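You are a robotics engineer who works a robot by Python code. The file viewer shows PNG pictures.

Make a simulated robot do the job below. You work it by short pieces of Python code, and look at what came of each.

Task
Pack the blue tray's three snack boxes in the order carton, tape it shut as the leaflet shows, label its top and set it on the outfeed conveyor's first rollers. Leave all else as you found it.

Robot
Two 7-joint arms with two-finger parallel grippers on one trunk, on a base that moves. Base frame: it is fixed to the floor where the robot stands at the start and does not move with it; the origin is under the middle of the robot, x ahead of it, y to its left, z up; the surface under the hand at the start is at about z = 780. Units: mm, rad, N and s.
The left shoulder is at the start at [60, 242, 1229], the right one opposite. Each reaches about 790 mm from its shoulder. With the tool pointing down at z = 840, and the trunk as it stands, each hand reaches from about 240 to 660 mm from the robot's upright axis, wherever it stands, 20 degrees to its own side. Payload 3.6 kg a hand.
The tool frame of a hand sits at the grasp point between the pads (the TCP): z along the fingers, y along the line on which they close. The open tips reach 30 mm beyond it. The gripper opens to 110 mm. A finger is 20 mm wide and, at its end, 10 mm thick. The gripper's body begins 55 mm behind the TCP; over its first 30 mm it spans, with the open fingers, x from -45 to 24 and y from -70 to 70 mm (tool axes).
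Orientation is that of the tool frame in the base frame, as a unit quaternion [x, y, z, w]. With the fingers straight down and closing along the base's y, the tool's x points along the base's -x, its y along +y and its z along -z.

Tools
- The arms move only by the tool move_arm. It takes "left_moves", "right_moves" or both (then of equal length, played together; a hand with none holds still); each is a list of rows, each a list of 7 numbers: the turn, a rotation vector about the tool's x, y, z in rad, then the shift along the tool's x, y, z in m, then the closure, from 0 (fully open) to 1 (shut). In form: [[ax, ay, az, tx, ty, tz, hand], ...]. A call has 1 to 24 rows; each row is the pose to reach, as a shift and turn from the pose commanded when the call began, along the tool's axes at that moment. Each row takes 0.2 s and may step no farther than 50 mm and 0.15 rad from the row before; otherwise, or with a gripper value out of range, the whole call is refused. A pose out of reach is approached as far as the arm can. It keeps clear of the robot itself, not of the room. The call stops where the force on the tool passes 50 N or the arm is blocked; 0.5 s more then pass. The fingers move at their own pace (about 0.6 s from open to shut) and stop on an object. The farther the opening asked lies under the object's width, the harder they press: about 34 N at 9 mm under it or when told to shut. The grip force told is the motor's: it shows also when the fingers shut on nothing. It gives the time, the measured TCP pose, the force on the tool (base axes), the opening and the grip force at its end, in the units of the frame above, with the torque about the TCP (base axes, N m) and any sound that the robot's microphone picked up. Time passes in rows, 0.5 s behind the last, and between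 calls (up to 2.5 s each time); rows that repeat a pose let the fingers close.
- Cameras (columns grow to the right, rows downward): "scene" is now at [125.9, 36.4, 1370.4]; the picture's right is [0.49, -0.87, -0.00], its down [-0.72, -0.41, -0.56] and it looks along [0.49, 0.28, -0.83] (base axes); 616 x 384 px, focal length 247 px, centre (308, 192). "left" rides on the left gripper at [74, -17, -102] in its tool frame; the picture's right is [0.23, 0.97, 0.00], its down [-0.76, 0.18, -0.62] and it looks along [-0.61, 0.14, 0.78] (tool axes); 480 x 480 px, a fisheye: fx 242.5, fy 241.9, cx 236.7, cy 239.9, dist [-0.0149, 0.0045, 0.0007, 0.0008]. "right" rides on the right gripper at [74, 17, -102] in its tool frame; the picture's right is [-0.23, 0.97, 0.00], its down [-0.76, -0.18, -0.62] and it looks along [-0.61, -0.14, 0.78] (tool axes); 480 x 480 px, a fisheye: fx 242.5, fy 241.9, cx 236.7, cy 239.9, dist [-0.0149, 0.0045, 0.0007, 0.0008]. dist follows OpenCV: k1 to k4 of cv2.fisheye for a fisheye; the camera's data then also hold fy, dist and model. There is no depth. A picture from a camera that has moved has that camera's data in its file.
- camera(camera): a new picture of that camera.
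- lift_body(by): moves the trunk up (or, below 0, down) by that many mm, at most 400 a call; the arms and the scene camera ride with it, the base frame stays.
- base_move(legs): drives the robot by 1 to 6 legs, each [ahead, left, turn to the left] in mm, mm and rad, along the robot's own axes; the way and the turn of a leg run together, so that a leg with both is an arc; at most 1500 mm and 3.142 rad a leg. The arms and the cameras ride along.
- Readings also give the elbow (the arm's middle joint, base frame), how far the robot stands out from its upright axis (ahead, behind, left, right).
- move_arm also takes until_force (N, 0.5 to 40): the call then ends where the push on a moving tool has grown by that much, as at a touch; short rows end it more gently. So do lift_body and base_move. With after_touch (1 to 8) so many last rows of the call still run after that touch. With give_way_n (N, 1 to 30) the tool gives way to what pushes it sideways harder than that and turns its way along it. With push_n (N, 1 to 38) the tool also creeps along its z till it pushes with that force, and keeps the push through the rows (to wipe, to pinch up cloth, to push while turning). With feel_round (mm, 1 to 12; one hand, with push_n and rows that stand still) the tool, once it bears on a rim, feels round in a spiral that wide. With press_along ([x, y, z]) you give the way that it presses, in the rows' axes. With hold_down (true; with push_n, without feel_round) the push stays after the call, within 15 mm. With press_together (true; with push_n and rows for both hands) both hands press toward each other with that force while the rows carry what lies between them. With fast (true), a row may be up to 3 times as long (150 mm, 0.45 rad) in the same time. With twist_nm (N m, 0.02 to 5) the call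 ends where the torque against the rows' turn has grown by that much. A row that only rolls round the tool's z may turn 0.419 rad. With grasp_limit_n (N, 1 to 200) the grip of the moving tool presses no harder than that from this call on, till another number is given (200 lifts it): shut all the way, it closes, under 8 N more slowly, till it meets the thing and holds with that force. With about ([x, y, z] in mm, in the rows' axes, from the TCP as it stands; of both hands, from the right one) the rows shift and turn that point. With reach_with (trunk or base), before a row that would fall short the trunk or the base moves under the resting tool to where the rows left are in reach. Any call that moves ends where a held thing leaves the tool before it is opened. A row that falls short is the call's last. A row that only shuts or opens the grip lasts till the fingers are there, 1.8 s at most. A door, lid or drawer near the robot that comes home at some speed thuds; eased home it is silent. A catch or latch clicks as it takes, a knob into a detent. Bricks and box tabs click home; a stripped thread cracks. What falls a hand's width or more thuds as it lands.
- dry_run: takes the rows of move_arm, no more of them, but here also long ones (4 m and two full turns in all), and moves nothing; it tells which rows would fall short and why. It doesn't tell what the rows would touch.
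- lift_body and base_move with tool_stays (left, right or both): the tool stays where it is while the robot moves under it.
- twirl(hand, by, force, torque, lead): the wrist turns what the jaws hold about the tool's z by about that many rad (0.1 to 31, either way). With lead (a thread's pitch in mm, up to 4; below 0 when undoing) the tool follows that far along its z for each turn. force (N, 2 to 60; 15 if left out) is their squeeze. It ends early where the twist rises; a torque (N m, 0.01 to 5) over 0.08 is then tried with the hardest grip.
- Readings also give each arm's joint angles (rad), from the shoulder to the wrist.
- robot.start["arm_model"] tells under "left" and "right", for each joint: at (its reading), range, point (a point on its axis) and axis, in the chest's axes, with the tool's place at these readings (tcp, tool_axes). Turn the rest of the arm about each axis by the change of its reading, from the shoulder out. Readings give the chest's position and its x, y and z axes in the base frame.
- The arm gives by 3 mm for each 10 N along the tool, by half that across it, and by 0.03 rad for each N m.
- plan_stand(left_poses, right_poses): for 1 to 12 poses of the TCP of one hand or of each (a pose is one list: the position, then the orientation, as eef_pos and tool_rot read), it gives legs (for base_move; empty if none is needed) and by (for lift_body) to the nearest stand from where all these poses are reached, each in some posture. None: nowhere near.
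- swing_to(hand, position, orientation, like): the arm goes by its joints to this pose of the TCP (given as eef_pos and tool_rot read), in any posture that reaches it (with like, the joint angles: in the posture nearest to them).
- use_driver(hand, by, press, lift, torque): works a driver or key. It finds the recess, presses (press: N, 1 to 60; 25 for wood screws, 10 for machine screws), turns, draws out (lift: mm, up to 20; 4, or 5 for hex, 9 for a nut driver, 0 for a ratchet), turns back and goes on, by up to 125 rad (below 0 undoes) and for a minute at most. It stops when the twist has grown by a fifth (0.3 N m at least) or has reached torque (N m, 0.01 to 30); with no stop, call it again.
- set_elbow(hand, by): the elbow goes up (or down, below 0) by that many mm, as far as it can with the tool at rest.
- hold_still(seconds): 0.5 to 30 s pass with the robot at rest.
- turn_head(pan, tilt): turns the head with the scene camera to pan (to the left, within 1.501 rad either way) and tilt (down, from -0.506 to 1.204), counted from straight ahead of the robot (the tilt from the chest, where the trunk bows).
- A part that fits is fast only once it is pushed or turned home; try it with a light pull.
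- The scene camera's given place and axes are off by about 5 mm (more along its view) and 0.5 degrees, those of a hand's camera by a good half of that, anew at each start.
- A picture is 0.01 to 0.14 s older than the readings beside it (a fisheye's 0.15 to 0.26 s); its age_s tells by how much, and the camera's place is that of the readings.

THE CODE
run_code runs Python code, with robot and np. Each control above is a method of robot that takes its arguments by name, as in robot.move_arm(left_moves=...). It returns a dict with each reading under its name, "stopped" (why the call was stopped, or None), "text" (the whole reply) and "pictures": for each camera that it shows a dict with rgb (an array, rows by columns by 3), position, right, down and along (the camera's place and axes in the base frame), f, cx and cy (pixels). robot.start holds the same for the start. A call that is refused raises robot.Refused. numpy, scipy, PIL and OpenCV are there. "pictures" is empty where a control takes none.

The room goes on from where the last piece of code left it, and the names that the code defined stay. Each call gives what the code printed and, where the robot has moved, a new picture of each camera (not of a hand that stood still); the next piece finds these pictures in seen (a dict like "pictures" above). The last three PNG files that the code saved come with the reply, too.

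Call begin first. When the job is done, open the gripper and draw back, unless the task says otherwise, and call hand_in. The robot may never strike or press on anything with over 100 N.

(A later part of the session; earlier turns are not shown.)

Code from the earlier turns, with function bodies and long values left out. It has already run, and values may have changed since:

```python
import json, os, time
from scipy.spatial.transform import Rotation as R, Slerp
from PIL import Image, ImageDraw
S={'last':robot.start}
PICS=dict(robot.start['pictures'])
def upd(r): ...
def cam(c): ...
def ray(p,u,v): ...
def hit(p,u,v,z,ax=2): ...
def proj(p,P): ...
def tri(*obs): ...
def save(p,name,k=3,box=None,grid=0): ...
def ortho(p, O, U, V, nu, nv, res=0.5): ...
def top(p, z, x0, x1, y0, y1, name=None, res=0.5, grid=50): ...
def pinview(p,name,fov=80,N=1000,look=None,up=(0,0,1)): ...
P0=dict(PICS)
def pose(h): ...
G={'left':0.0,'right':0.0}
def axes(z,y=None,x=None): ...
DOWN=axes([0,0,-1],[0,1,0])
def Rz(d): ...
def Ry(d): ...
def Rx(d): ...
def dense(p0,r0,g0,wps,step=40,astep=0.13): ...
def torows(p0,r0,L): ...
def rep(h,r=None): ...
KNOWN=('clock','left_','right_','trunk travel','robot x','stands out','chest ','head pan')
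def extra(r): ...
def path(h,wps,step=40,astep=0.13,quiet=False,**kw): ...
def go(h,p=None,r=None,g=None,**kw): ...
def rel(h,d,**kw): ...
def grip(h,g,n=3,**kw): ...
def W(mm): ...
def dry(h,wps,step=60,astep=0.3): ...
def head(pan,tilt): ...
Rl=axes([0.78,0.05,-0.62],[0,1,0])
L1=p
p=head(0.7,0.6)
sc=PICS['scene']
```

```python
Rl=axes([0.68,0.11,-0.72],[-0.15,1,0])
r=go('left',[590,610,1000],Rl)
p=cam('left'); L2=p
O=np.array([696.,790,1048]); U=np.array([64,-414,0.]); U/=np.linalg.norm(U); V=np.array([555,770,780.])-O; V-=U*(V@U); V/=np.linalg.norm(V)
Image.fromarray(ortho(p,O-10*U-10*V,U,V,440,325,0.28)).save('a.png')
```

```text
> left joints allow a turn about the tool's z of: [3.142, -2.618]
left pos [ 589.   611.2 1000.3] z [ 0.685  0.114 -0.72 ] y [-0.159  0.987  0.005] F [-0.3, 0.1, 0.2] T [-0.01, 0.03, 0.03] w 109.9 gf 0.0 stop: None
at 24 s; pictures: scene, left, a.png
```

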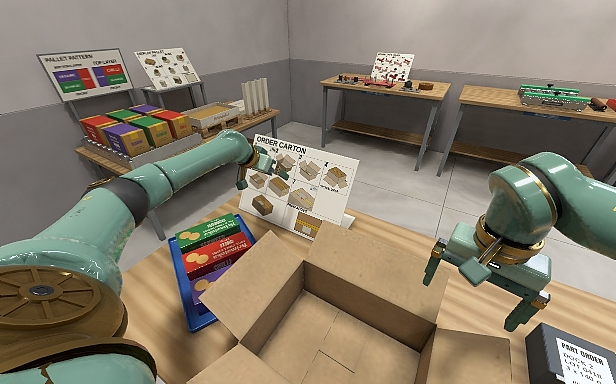

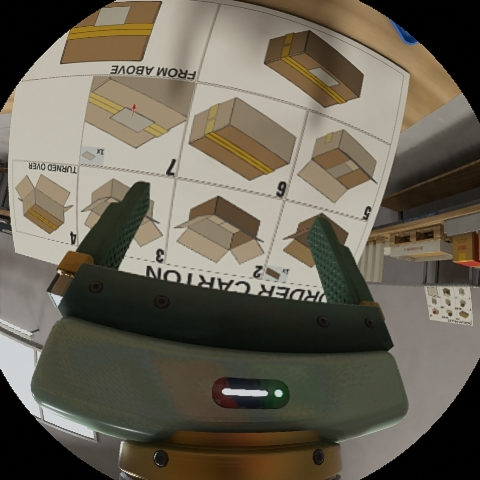

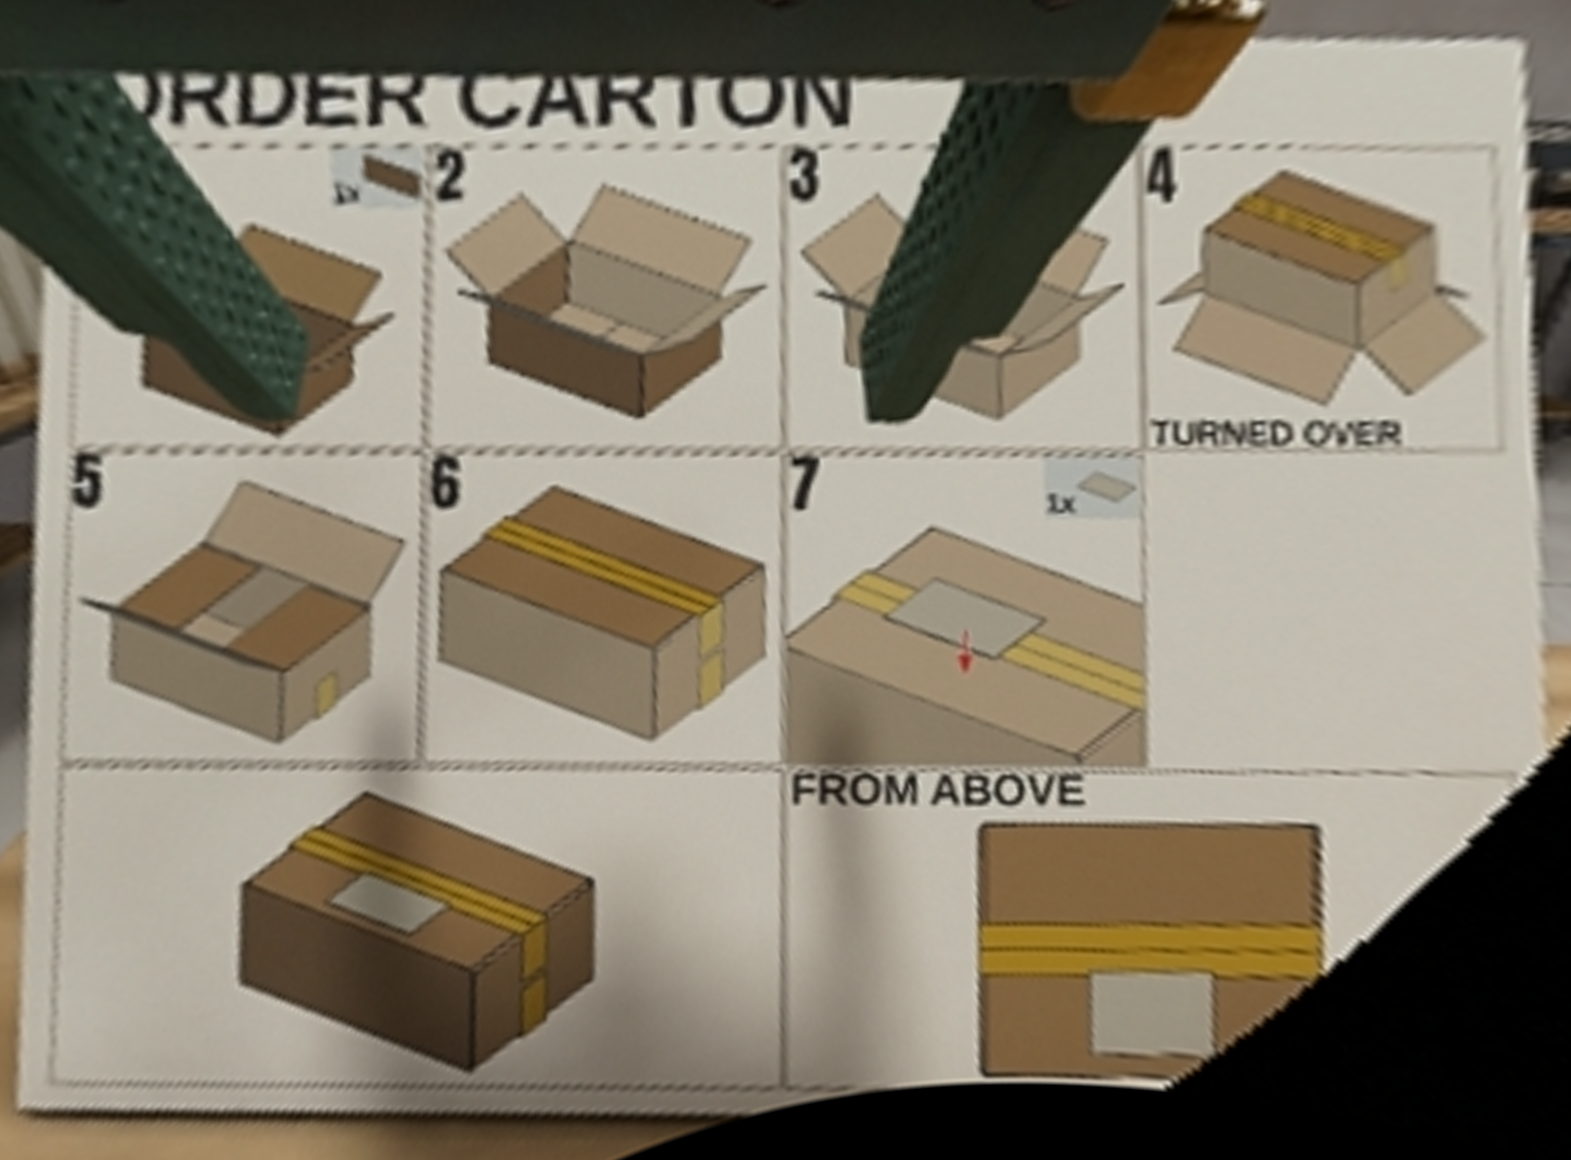

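```python
r=path('left',[([480,560,1060],axes([0.3,0.05,-0.95],[-0.15,1,0])),([380,570,1030],Rz(-15)*DOWN)])
L3=cam('left')
top(L3,850,150,620,380,820,'a.png',res=0.45)
Rr=axes([-0.2,0,-1],[0,1,0])
dry('right',[([420,-150,1060],DOWN),([350,-290,1010],Rr)])
```

```text
> left joints allow a turn about the tool's z of: [3.316, -2.618]
left pos [ 380.   572.2 1030.8] z [-0.002  0.002 -1.   ] y [0.262 0.965 0.002] F [-0.1, 0.0, -0.9] T [-0.01, 0.0, 0.02] w 109.9 gf 0.1 stop: None
every row is in reach
at 30 s; pictures: scene, left, a.png
```

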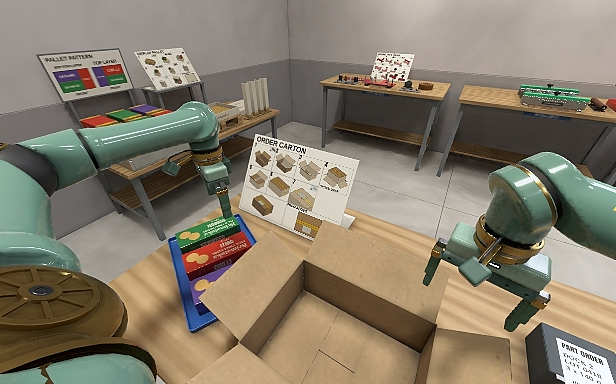

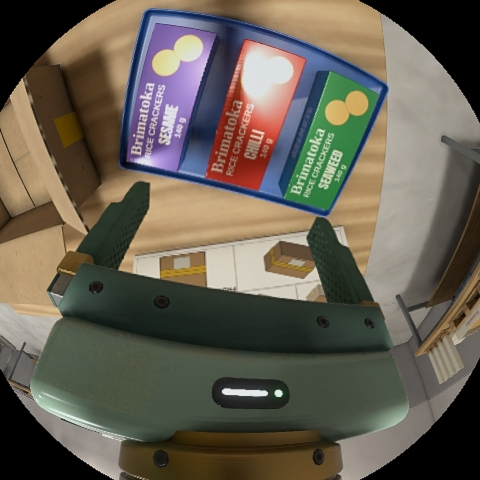

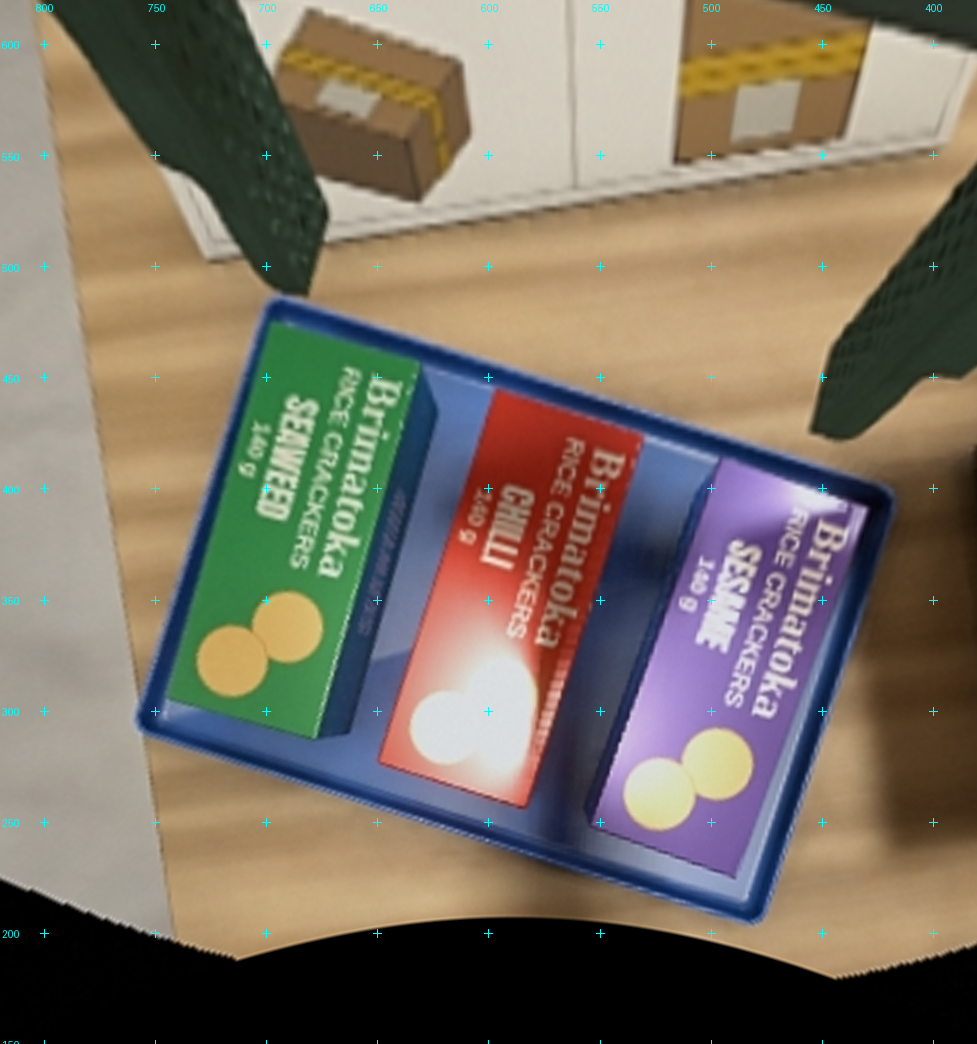

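```python
r=path('right',[([420,-150,1060],DOWN),([380,-290,1010],Rr)])
R1=cam('right')
top(R1,820,100,700,-480,-120,'a.png',res=0.45)
p=head(-0.6,1.0); S1=p; save(p,'b.png',3)
```

```text
> right joints allow a turn about the tool's z of: [6.283, -0.175]
right pos [ 378.9 -289.1 1010.1] z [-0.193  0.002 -0.981] y [-0.002  1.     0.002] F [-0.6, 0.0, -0.1] T [0.02, 0.01, -0.01] w 110.0 gf 0.0 stop: None
at 39 s; pictures: scene, right, a.png, b.png
```

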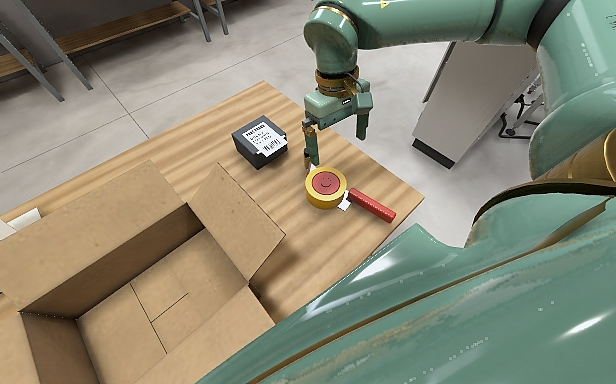

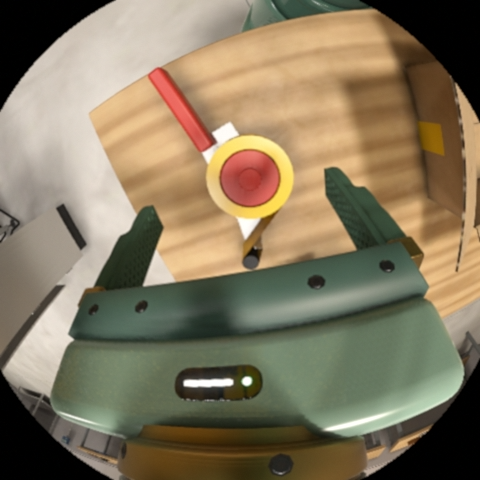

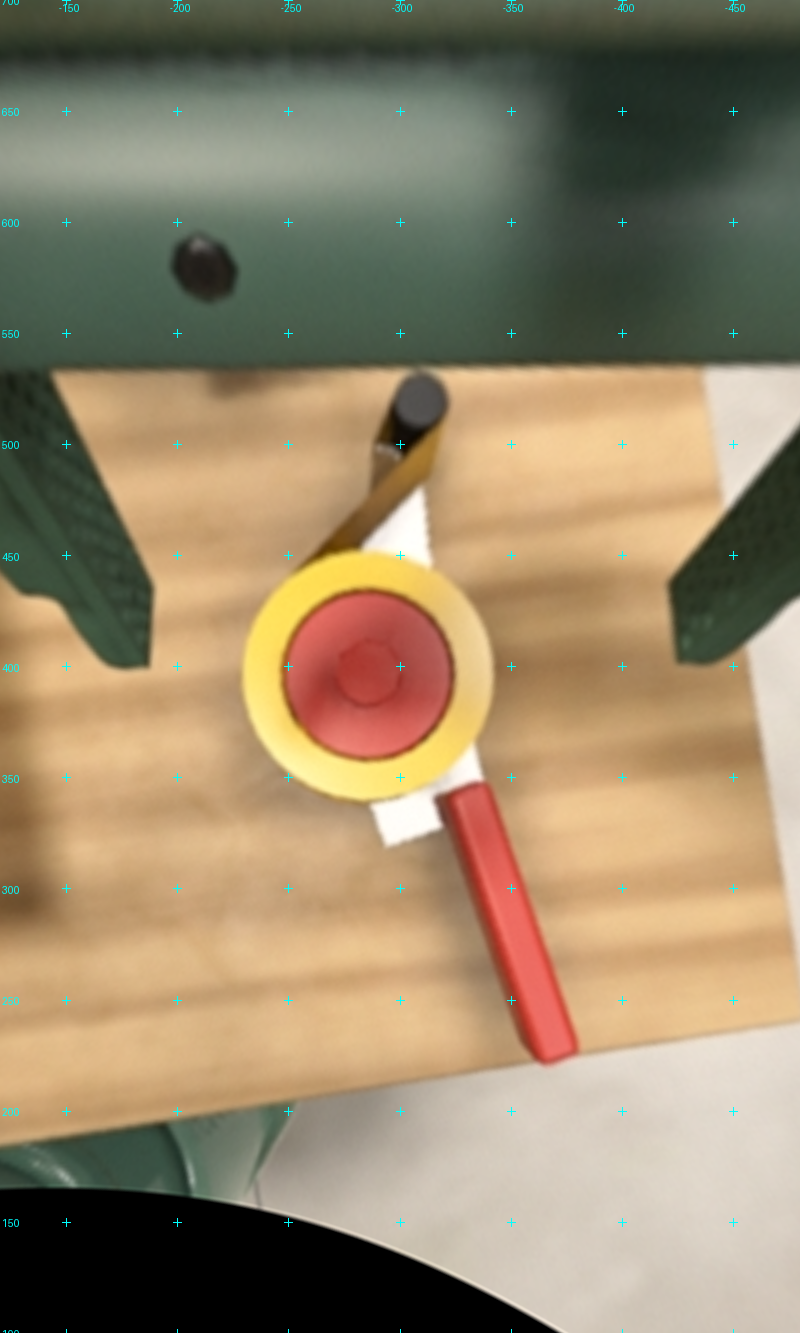

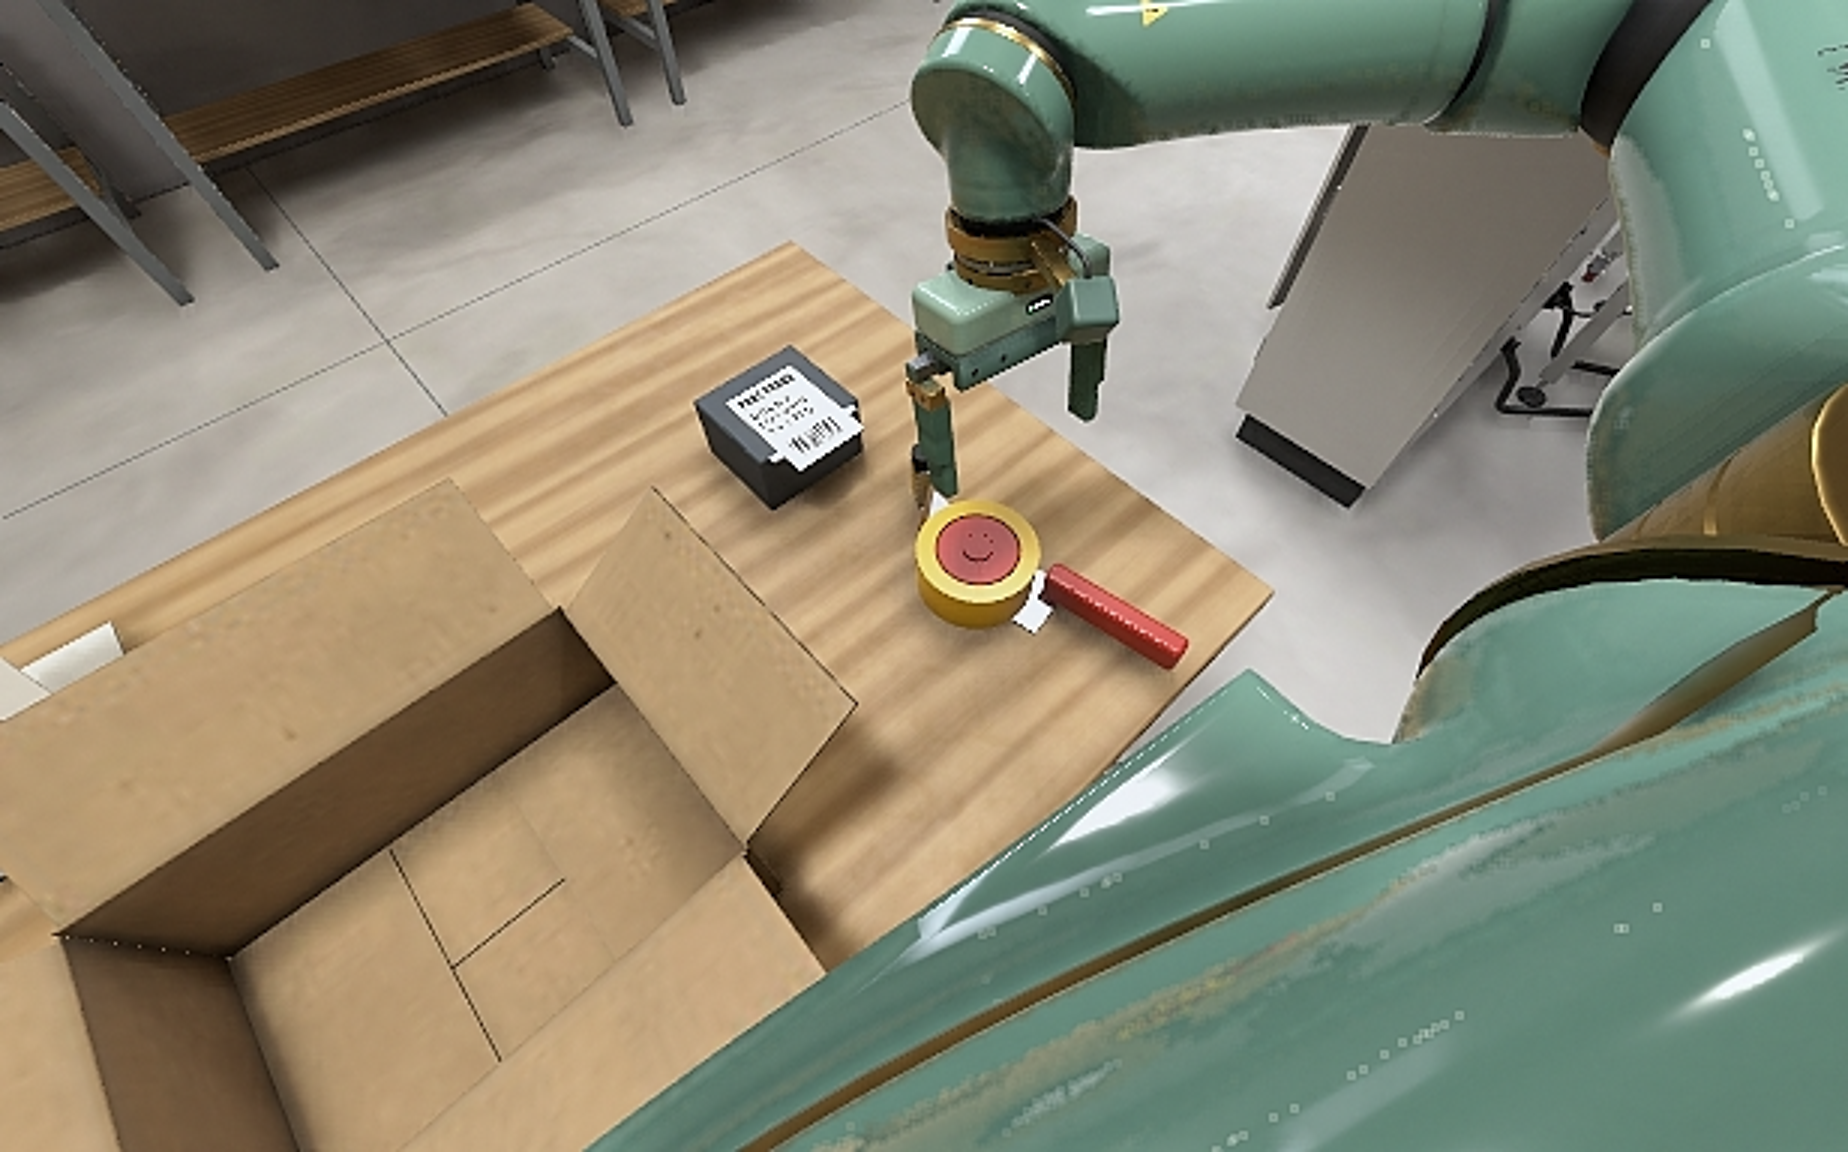

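```python
Rr=axes([-0.42,0,-0.9],[0,1,0])
r=path('right',[([525,-322,915],Rr)])
R2=cam('right')
top(R2,810,300,620,-420,-180,'a.png',res=0.3)
save(R2,'b.png',5,(160,100,360,280),grid=20)
```

```text
> right hand out of reach, approached as far as the arm can: row 3 (row 3: joint 7 at its end (1 is at the shoulder); short by 16.0 mm and 0.017 rad)
   > right joints allow a turn about the tool's z of: [5.934, 0.0]
right pos [ 454.8 -307.3  962.2] z [-0.31   0.002 -0.951] y [0.    1.    0.002] F [0.3, 0.7, -0.6] T [-0.03, 0.01, -0.02] w 110.0 gf 0.0 stop: None
at 43 s; pictures: scene, right, a.png, b.png
```

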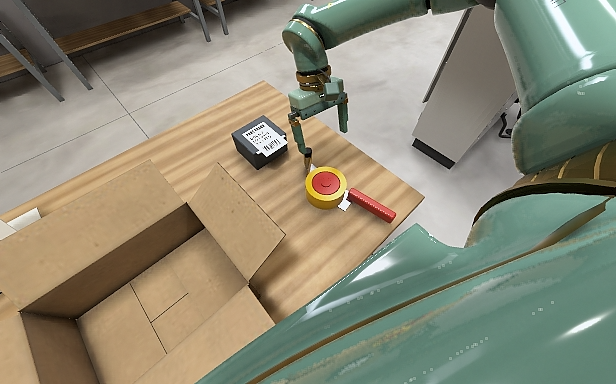

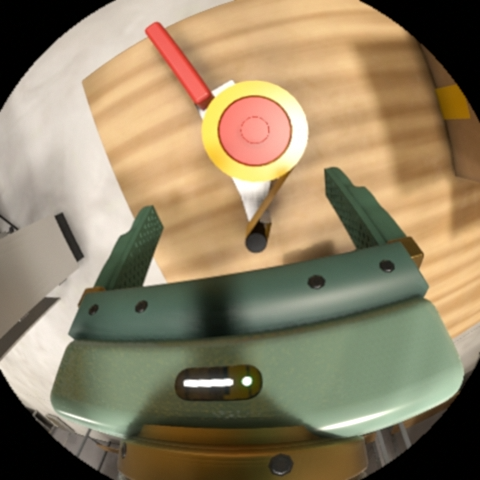

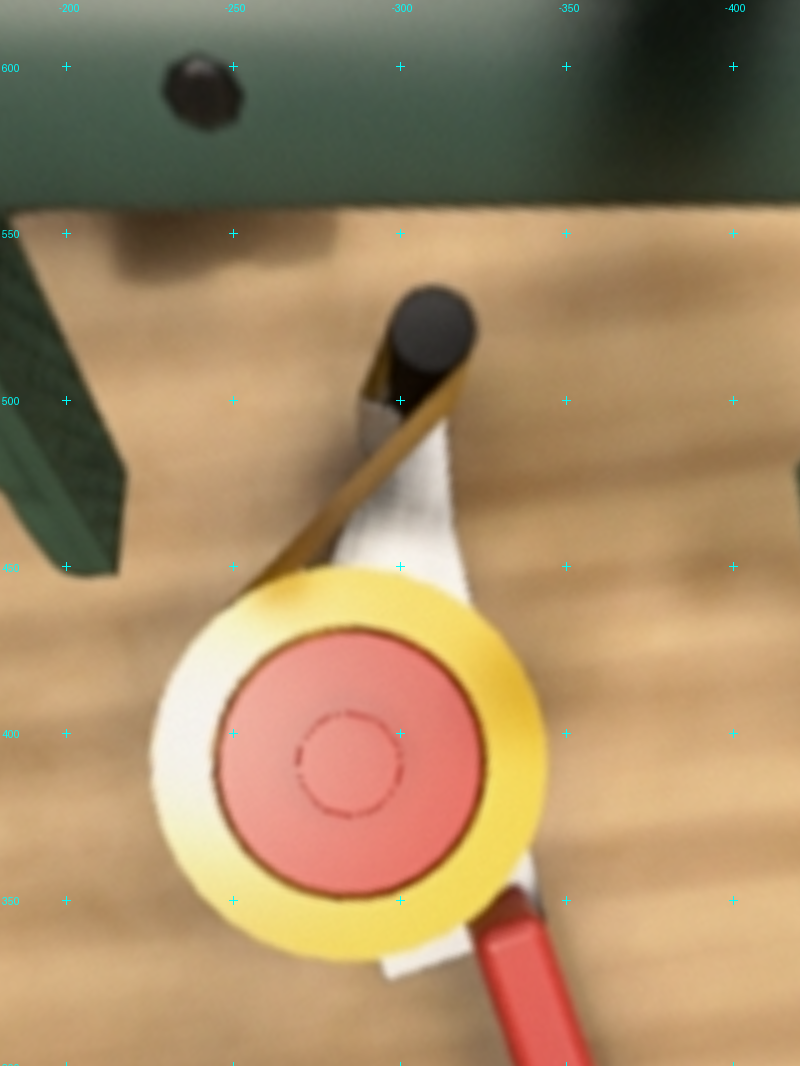

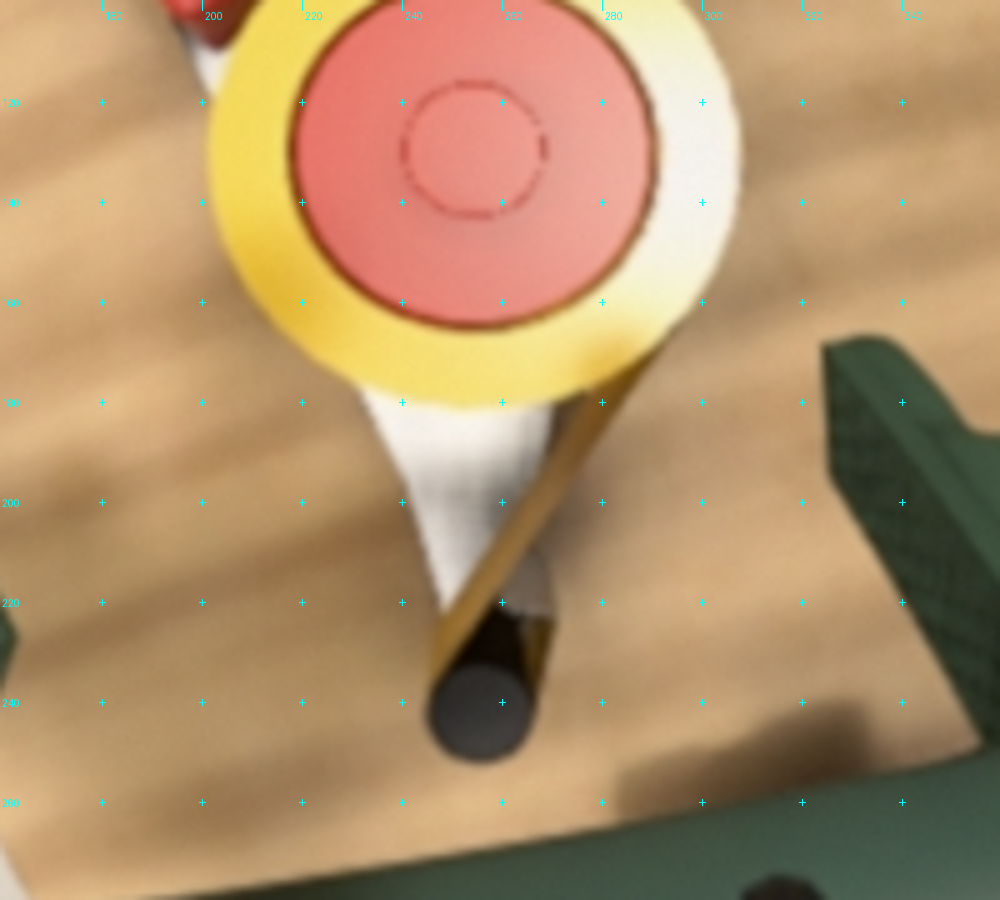

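```python
from scipy.optimize import least_squares
AM=robot.start['arm_model']
def chest():
    r=S['last']; return np.array(r['chest position'],float), np.array(r['chest axes'],float).T
def _rot(a,t):
    K=np.array([[0,-a[2],a[1]],[a[2],0,-a[0]],[-a[1],a[0],0]]); return np.eye(3)+np.sin(t)*K+(1-np.cos(t))*K@K
AMn={h:dict(at=np.array(AM[h]['at']),pt=np.array(AM[h]['point']),ax=np.array([np.array(a)/np.linalg.norm(a) for a in AM[h]['axis']]),tcp=np.array(AM[h]['tcp']),T=R.from_matrix(np.array(AM[h]['tool_axes']).T).as_matrix(),rg=np.array(AM[h]['range'])) for h in AM}
def fk(h,q,ch=None,full=False):
    m=AMn[h]; c,C=ch or chest(); Rm=C.copy(); t=c.copy(); pts=[]; axs=[]
    for i in range(7):
        pts.append(Rm@m['pt'][i]+t); axs.append(Rm@m['ax'][i])
        Q=_rot(m['ax'][i],q[i]-m['at'][i]); t=t+Rm@(m['pt'][i]-Q@m['pt'][i]); Rm=Rm@Q
    P=Rm@m['tcp']+t; T=Rm@m['T']
    return (P,T,np.array(pts),np.array(axs)) if full else (P,T)
def jq(h): return np.array(S['last'][h+'_joint angles'])
def ik(h,p,r,q0,ch=None,it=80,center=0.0):
    m=AMn[h]; q=np.array(q0,float).copy(); Rt=r.as_matrix(); lo,hi=m['rg'][:,0]+0.02,m['rg'][:,1]-0.02; ch=ch or chest()
    for k in range(it):
        P,T,pts,axs=fk(h,q,ch,True)
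        e=np.r_[(np.array(p)-P)/300,R.from_matrix(Rt@T.T).as_rotvec()]
        if np.linalg.norm(e)<1e-3 and (center==0 or k>12): break
        J=np.vstack([np.cross(axs,P-pts).T/300,axs.T])
        mid=(lo+hi)/2; u=(q-mid)/((hi-lo)/2); w=1/(1+ 20*u**8)
        Jp=(w[:,None]*J.T)@np.linalg.inv(J@(w[:,None]*J.T)+1e-4*np.eye(6))
        dq=Jp@e
        if center and k<it-15: dq+=(np.eye(7)-np.linalg.pinv(J)@J)@(-center*u**5)
        s=np.abs(dq).max(); dq*=min(1,0.3/max(s,1e-9)); q=np.clip(q+dq,lo,hi)
    P,T=fk(h,q,ch); err=np.linalg.norm(P-p)+300*np.linalg.norm(R.from_matrix(Rt@T.T).as_rotvec())
    return q,err
def margin(h,q): rg=AMn[h]['rg']; return np.minimum(q-rg[:,0],rg[:,1]-q).min()
def iks(h,p,r,n=40,ch=None,seed=0):
    rs=np.random.RandomState(seed); rg=AMn[h]['rg']; out=[]
    for i in range(n):
        q,e=ik(h,p,r,rs.uniform(rg[:,0],rg[:,1]),ch,center=0.3)
        if e<2 and all(np.abs(q-o).max()>0.35 for o in out): out.append(q)
    return sorted(out,key=lambda q:-margin(h,q))
for h in ('left','right'):
    P,T,pts,axs=fk(h,jq(h),full=True); print(h,jq(h),P,pose(h)[0],pts[3],S['last'][h+'_elbow'])
print(S['last']['chest position'],S['last']['chest axes'])
t=time.time()
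for q in iks('right',[525,-322,915],Rr): print(q,round(margin('right',q),2),fk('right',q,full=True)[2][3])
print(time.time()-t)
```

```text
left [ 0.923  1.562 -0.827  1.604  2.169 -1.89   0.384] [ 380.729  573.195 1031.222] [ 381.7  571.4 1029.5] [  92.006  555.522 1225.938] [91.8, 555.4, 1225.5]
right [ 1.951  0.778 -2.262  1.573 -1.627  1.592 -3.014] [ 454.48  -304.608  962.632] [ 454.8 -307.3  962.2] [ 295.161 -442.726 1273.567] [296.7, -445.5, 1274.5]
[41.5, 2.2, 1230.3] [[0.9937, -0.0001, -0.1122], [0.0001, 1.0, -0.0003], [0.1122, 0.0003, 0.9937]]
[ 1.434  0.564 -1.585  0.873  2.392 -2.163  1.068] 0.47 [ 331.405 -381.817 1159.38 ]
[ 1.289  0.543 -1.224  0.872  2.261 -2.393  1.208] 0.47 [ 324.399 -377.373 1129.644]
[ 1.203 -0.208  0.994  0.873 -0.101 -2.58   0.481] 0.19 [ 343.421 -199.191 1099.239]
[ 1.645 -0.214  2.121  0.872 -1.593 -1.812  0.041] 0.19 [ 370.177 -197.804 1201.514]
[ 1.614 -0.231  2.035  0.872  0.47   1.857  2.005] 0.17 [ 368.854 -193.755 1193.985]
[ 1.244 -0.231  1.107  0.872  0.915  2.479  1.588] 0.17 [ 346.708 -193.721 1108.649]
[ 1.378 -0.27   1.446  0.872 -0.778 -2.219  0.179] 0.13 [ 356.085 -184.411 1139.262]
[ 1.472 -0.271  1.676  0.872  0.678  2.066  1.844] 0.13 [ 361.74  -184.25  1160.907]
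2.3181443214416504
at 43 s; pictures: none, as the robot has not moved
```

```python
r=go('right',[430,-290,1100],DOWN)
sols=iks('right',[450,-300,1100],DOWN)
for q in sols: print(q,round(margin('right',q),2),fk('right',q,full=True)[2][3])
def swing(h,p,r,like=None):
    kw={} if like is None else dict(like=[float(x) for x in like])
    res=upd(robot.swing_to(hand=h,position=[float(x) for x in p],orientation=[float(x) for x in r.as_quat()],**kw)); extra(res); rep(h,res); print(jq(h)); return res
q,e=ik('right',[450,-300,1100],DOWN,[1.434,0.9,-1.585,1.5,2.2,-2.0,1.068],center=0.3); print(q,e)
swing('right',[450,-300,1100],DOWN,q)
```

```text
> right joints allow a turn about the tool's z of: [5.934, -0.175]
right pos [ 429.2 -288.1 1099.8] z [-0.    -0.002 -1.   ] y [ 0.002  1.    -0.002] F [0.3, 0.0, 0.5] T [-0.04, 0.01, -0.01] w 110.0 gf 0.1 stop: None
[ 1.578  1.027 -1.239  1.891  2.43  -2.29   1.693] 0.43 [ 245.573 -492.493 1218.935]
[-0.618  2.303  0.642  1.892  2.436 -1.439  1.129] 0.26 [ 225.606 -460.149 1378.4  ]
[-0.726  2.224  0.81   1.891 -1.67   1.571 -2.843] 0.16 [ 227.51  -474.629 1351.924]
[ 2.25   0.989 -2.101  1.891 -1.829  1.731 -2.87 ] 0.13 [ 230.726 -486.672 1319.756]
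[ 1.924  1.046 -1.679  1.891 -2.083  1.994 -2.957] 0.05 [ 237.305 -495.379 1269.035]
[ 1.889  1.048 -1.636  1.891  2.378 -2.021  1.519] 0.001775200548690087
right pos [ 450.6 -300.4 1101.1] z [ 0.002 -0.002 -1.   ] y [ 0.     1.    -0.002] F [-0.1, 0.0, 0.1] T [0.0, 0.02, -0.01] w 110.0 gf 0.0 stop: None
[ 1.932  1.044 -1.67   1.895  2.386 -2.007  1.517]
at 54 s; pictures: scene, right
```

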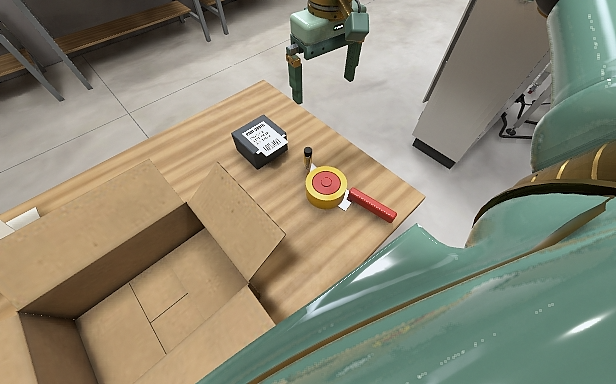

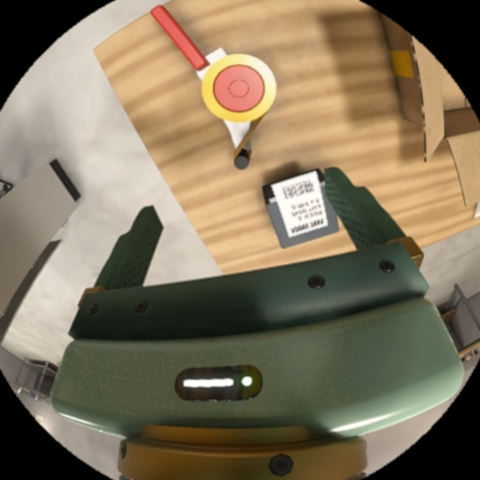

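```python
R3=PICS['right']
Rr=axes([-0.42,0,-0.9],[0,1,0])
r=path('right',[([520,-315,915],Rr)])
R4=cam('right')
top(R4,838,400,600,-390,-190,'a.png',res=0.2,grid=20)
print(R4['position'])
print('roller top',tri((R4,*proj(R4,[512,-307,838])),(R1,251,261),(R2,255.5,242)))
```

```text
> right joints allow a turn about the tool's z of: [2.269, -4.538]
right pos [ 519.7 -314.6  912.7] z [-0.433  0.006 -0.901] y [0.001 1.    0.006] F [0.5, 0.1, -0.1] T [-0.02, 0.02, -0.01] w 110.0 gf 0.1 stop: None
[ 498.5 -297.7 1037.5]
roller top (array([ 512.896, -307.471,  829.214]), [0.3, 1.0, 1.2])
at 58 s; pictures: scene, right, a.png
```

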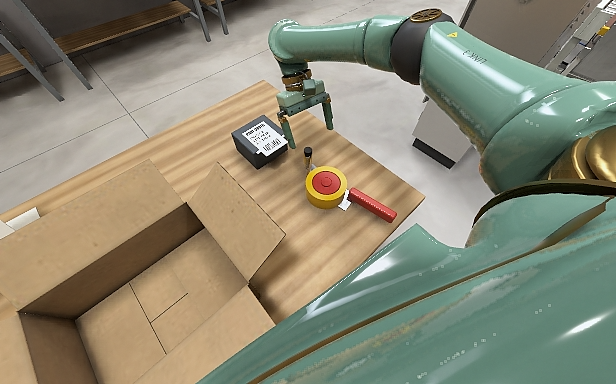

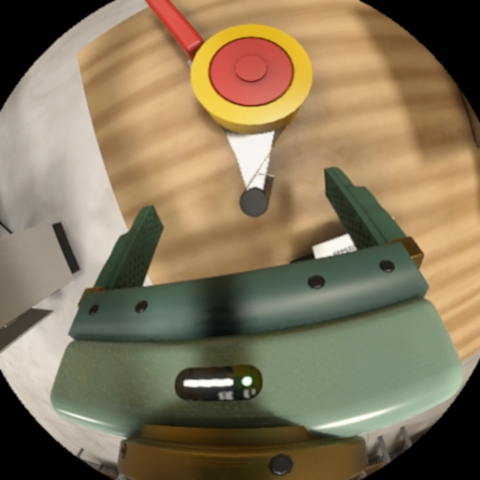

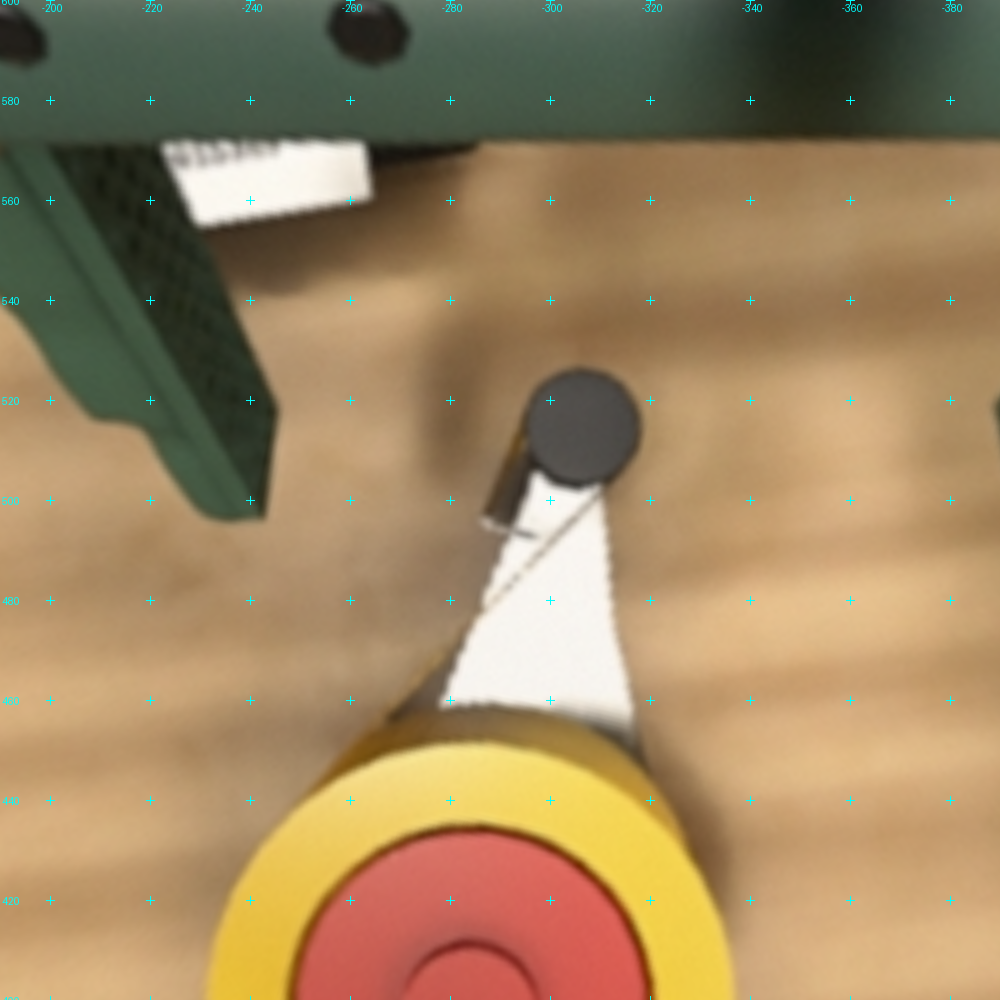

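```python
r=path('right',[([450,-300,1050],DOWN)])
save(P0['scene'],'a.png',5,(110,100,460,360),grid=20)
save(P0['left'],'b.png',3.5,(0,0,480,280),grid=20)
save(L3,'c.png',4,(0,0,400,260),grid=20)
```

```text
> right joints allow a turn about the tool's z of: [1.745, -5.061]
right pos [ 448.  -299.1 1050. ] z [ 0.01  -0.008 -1.   ] y [ 0.     1.    -0.008] F [-0.4, 0.4, -0.1] T [-0.01, -0.02, 0.01] w 110.0 gf 0.1 stop: None
at 63 s; pictures: scene, right, a.png, b.png, c.png
```

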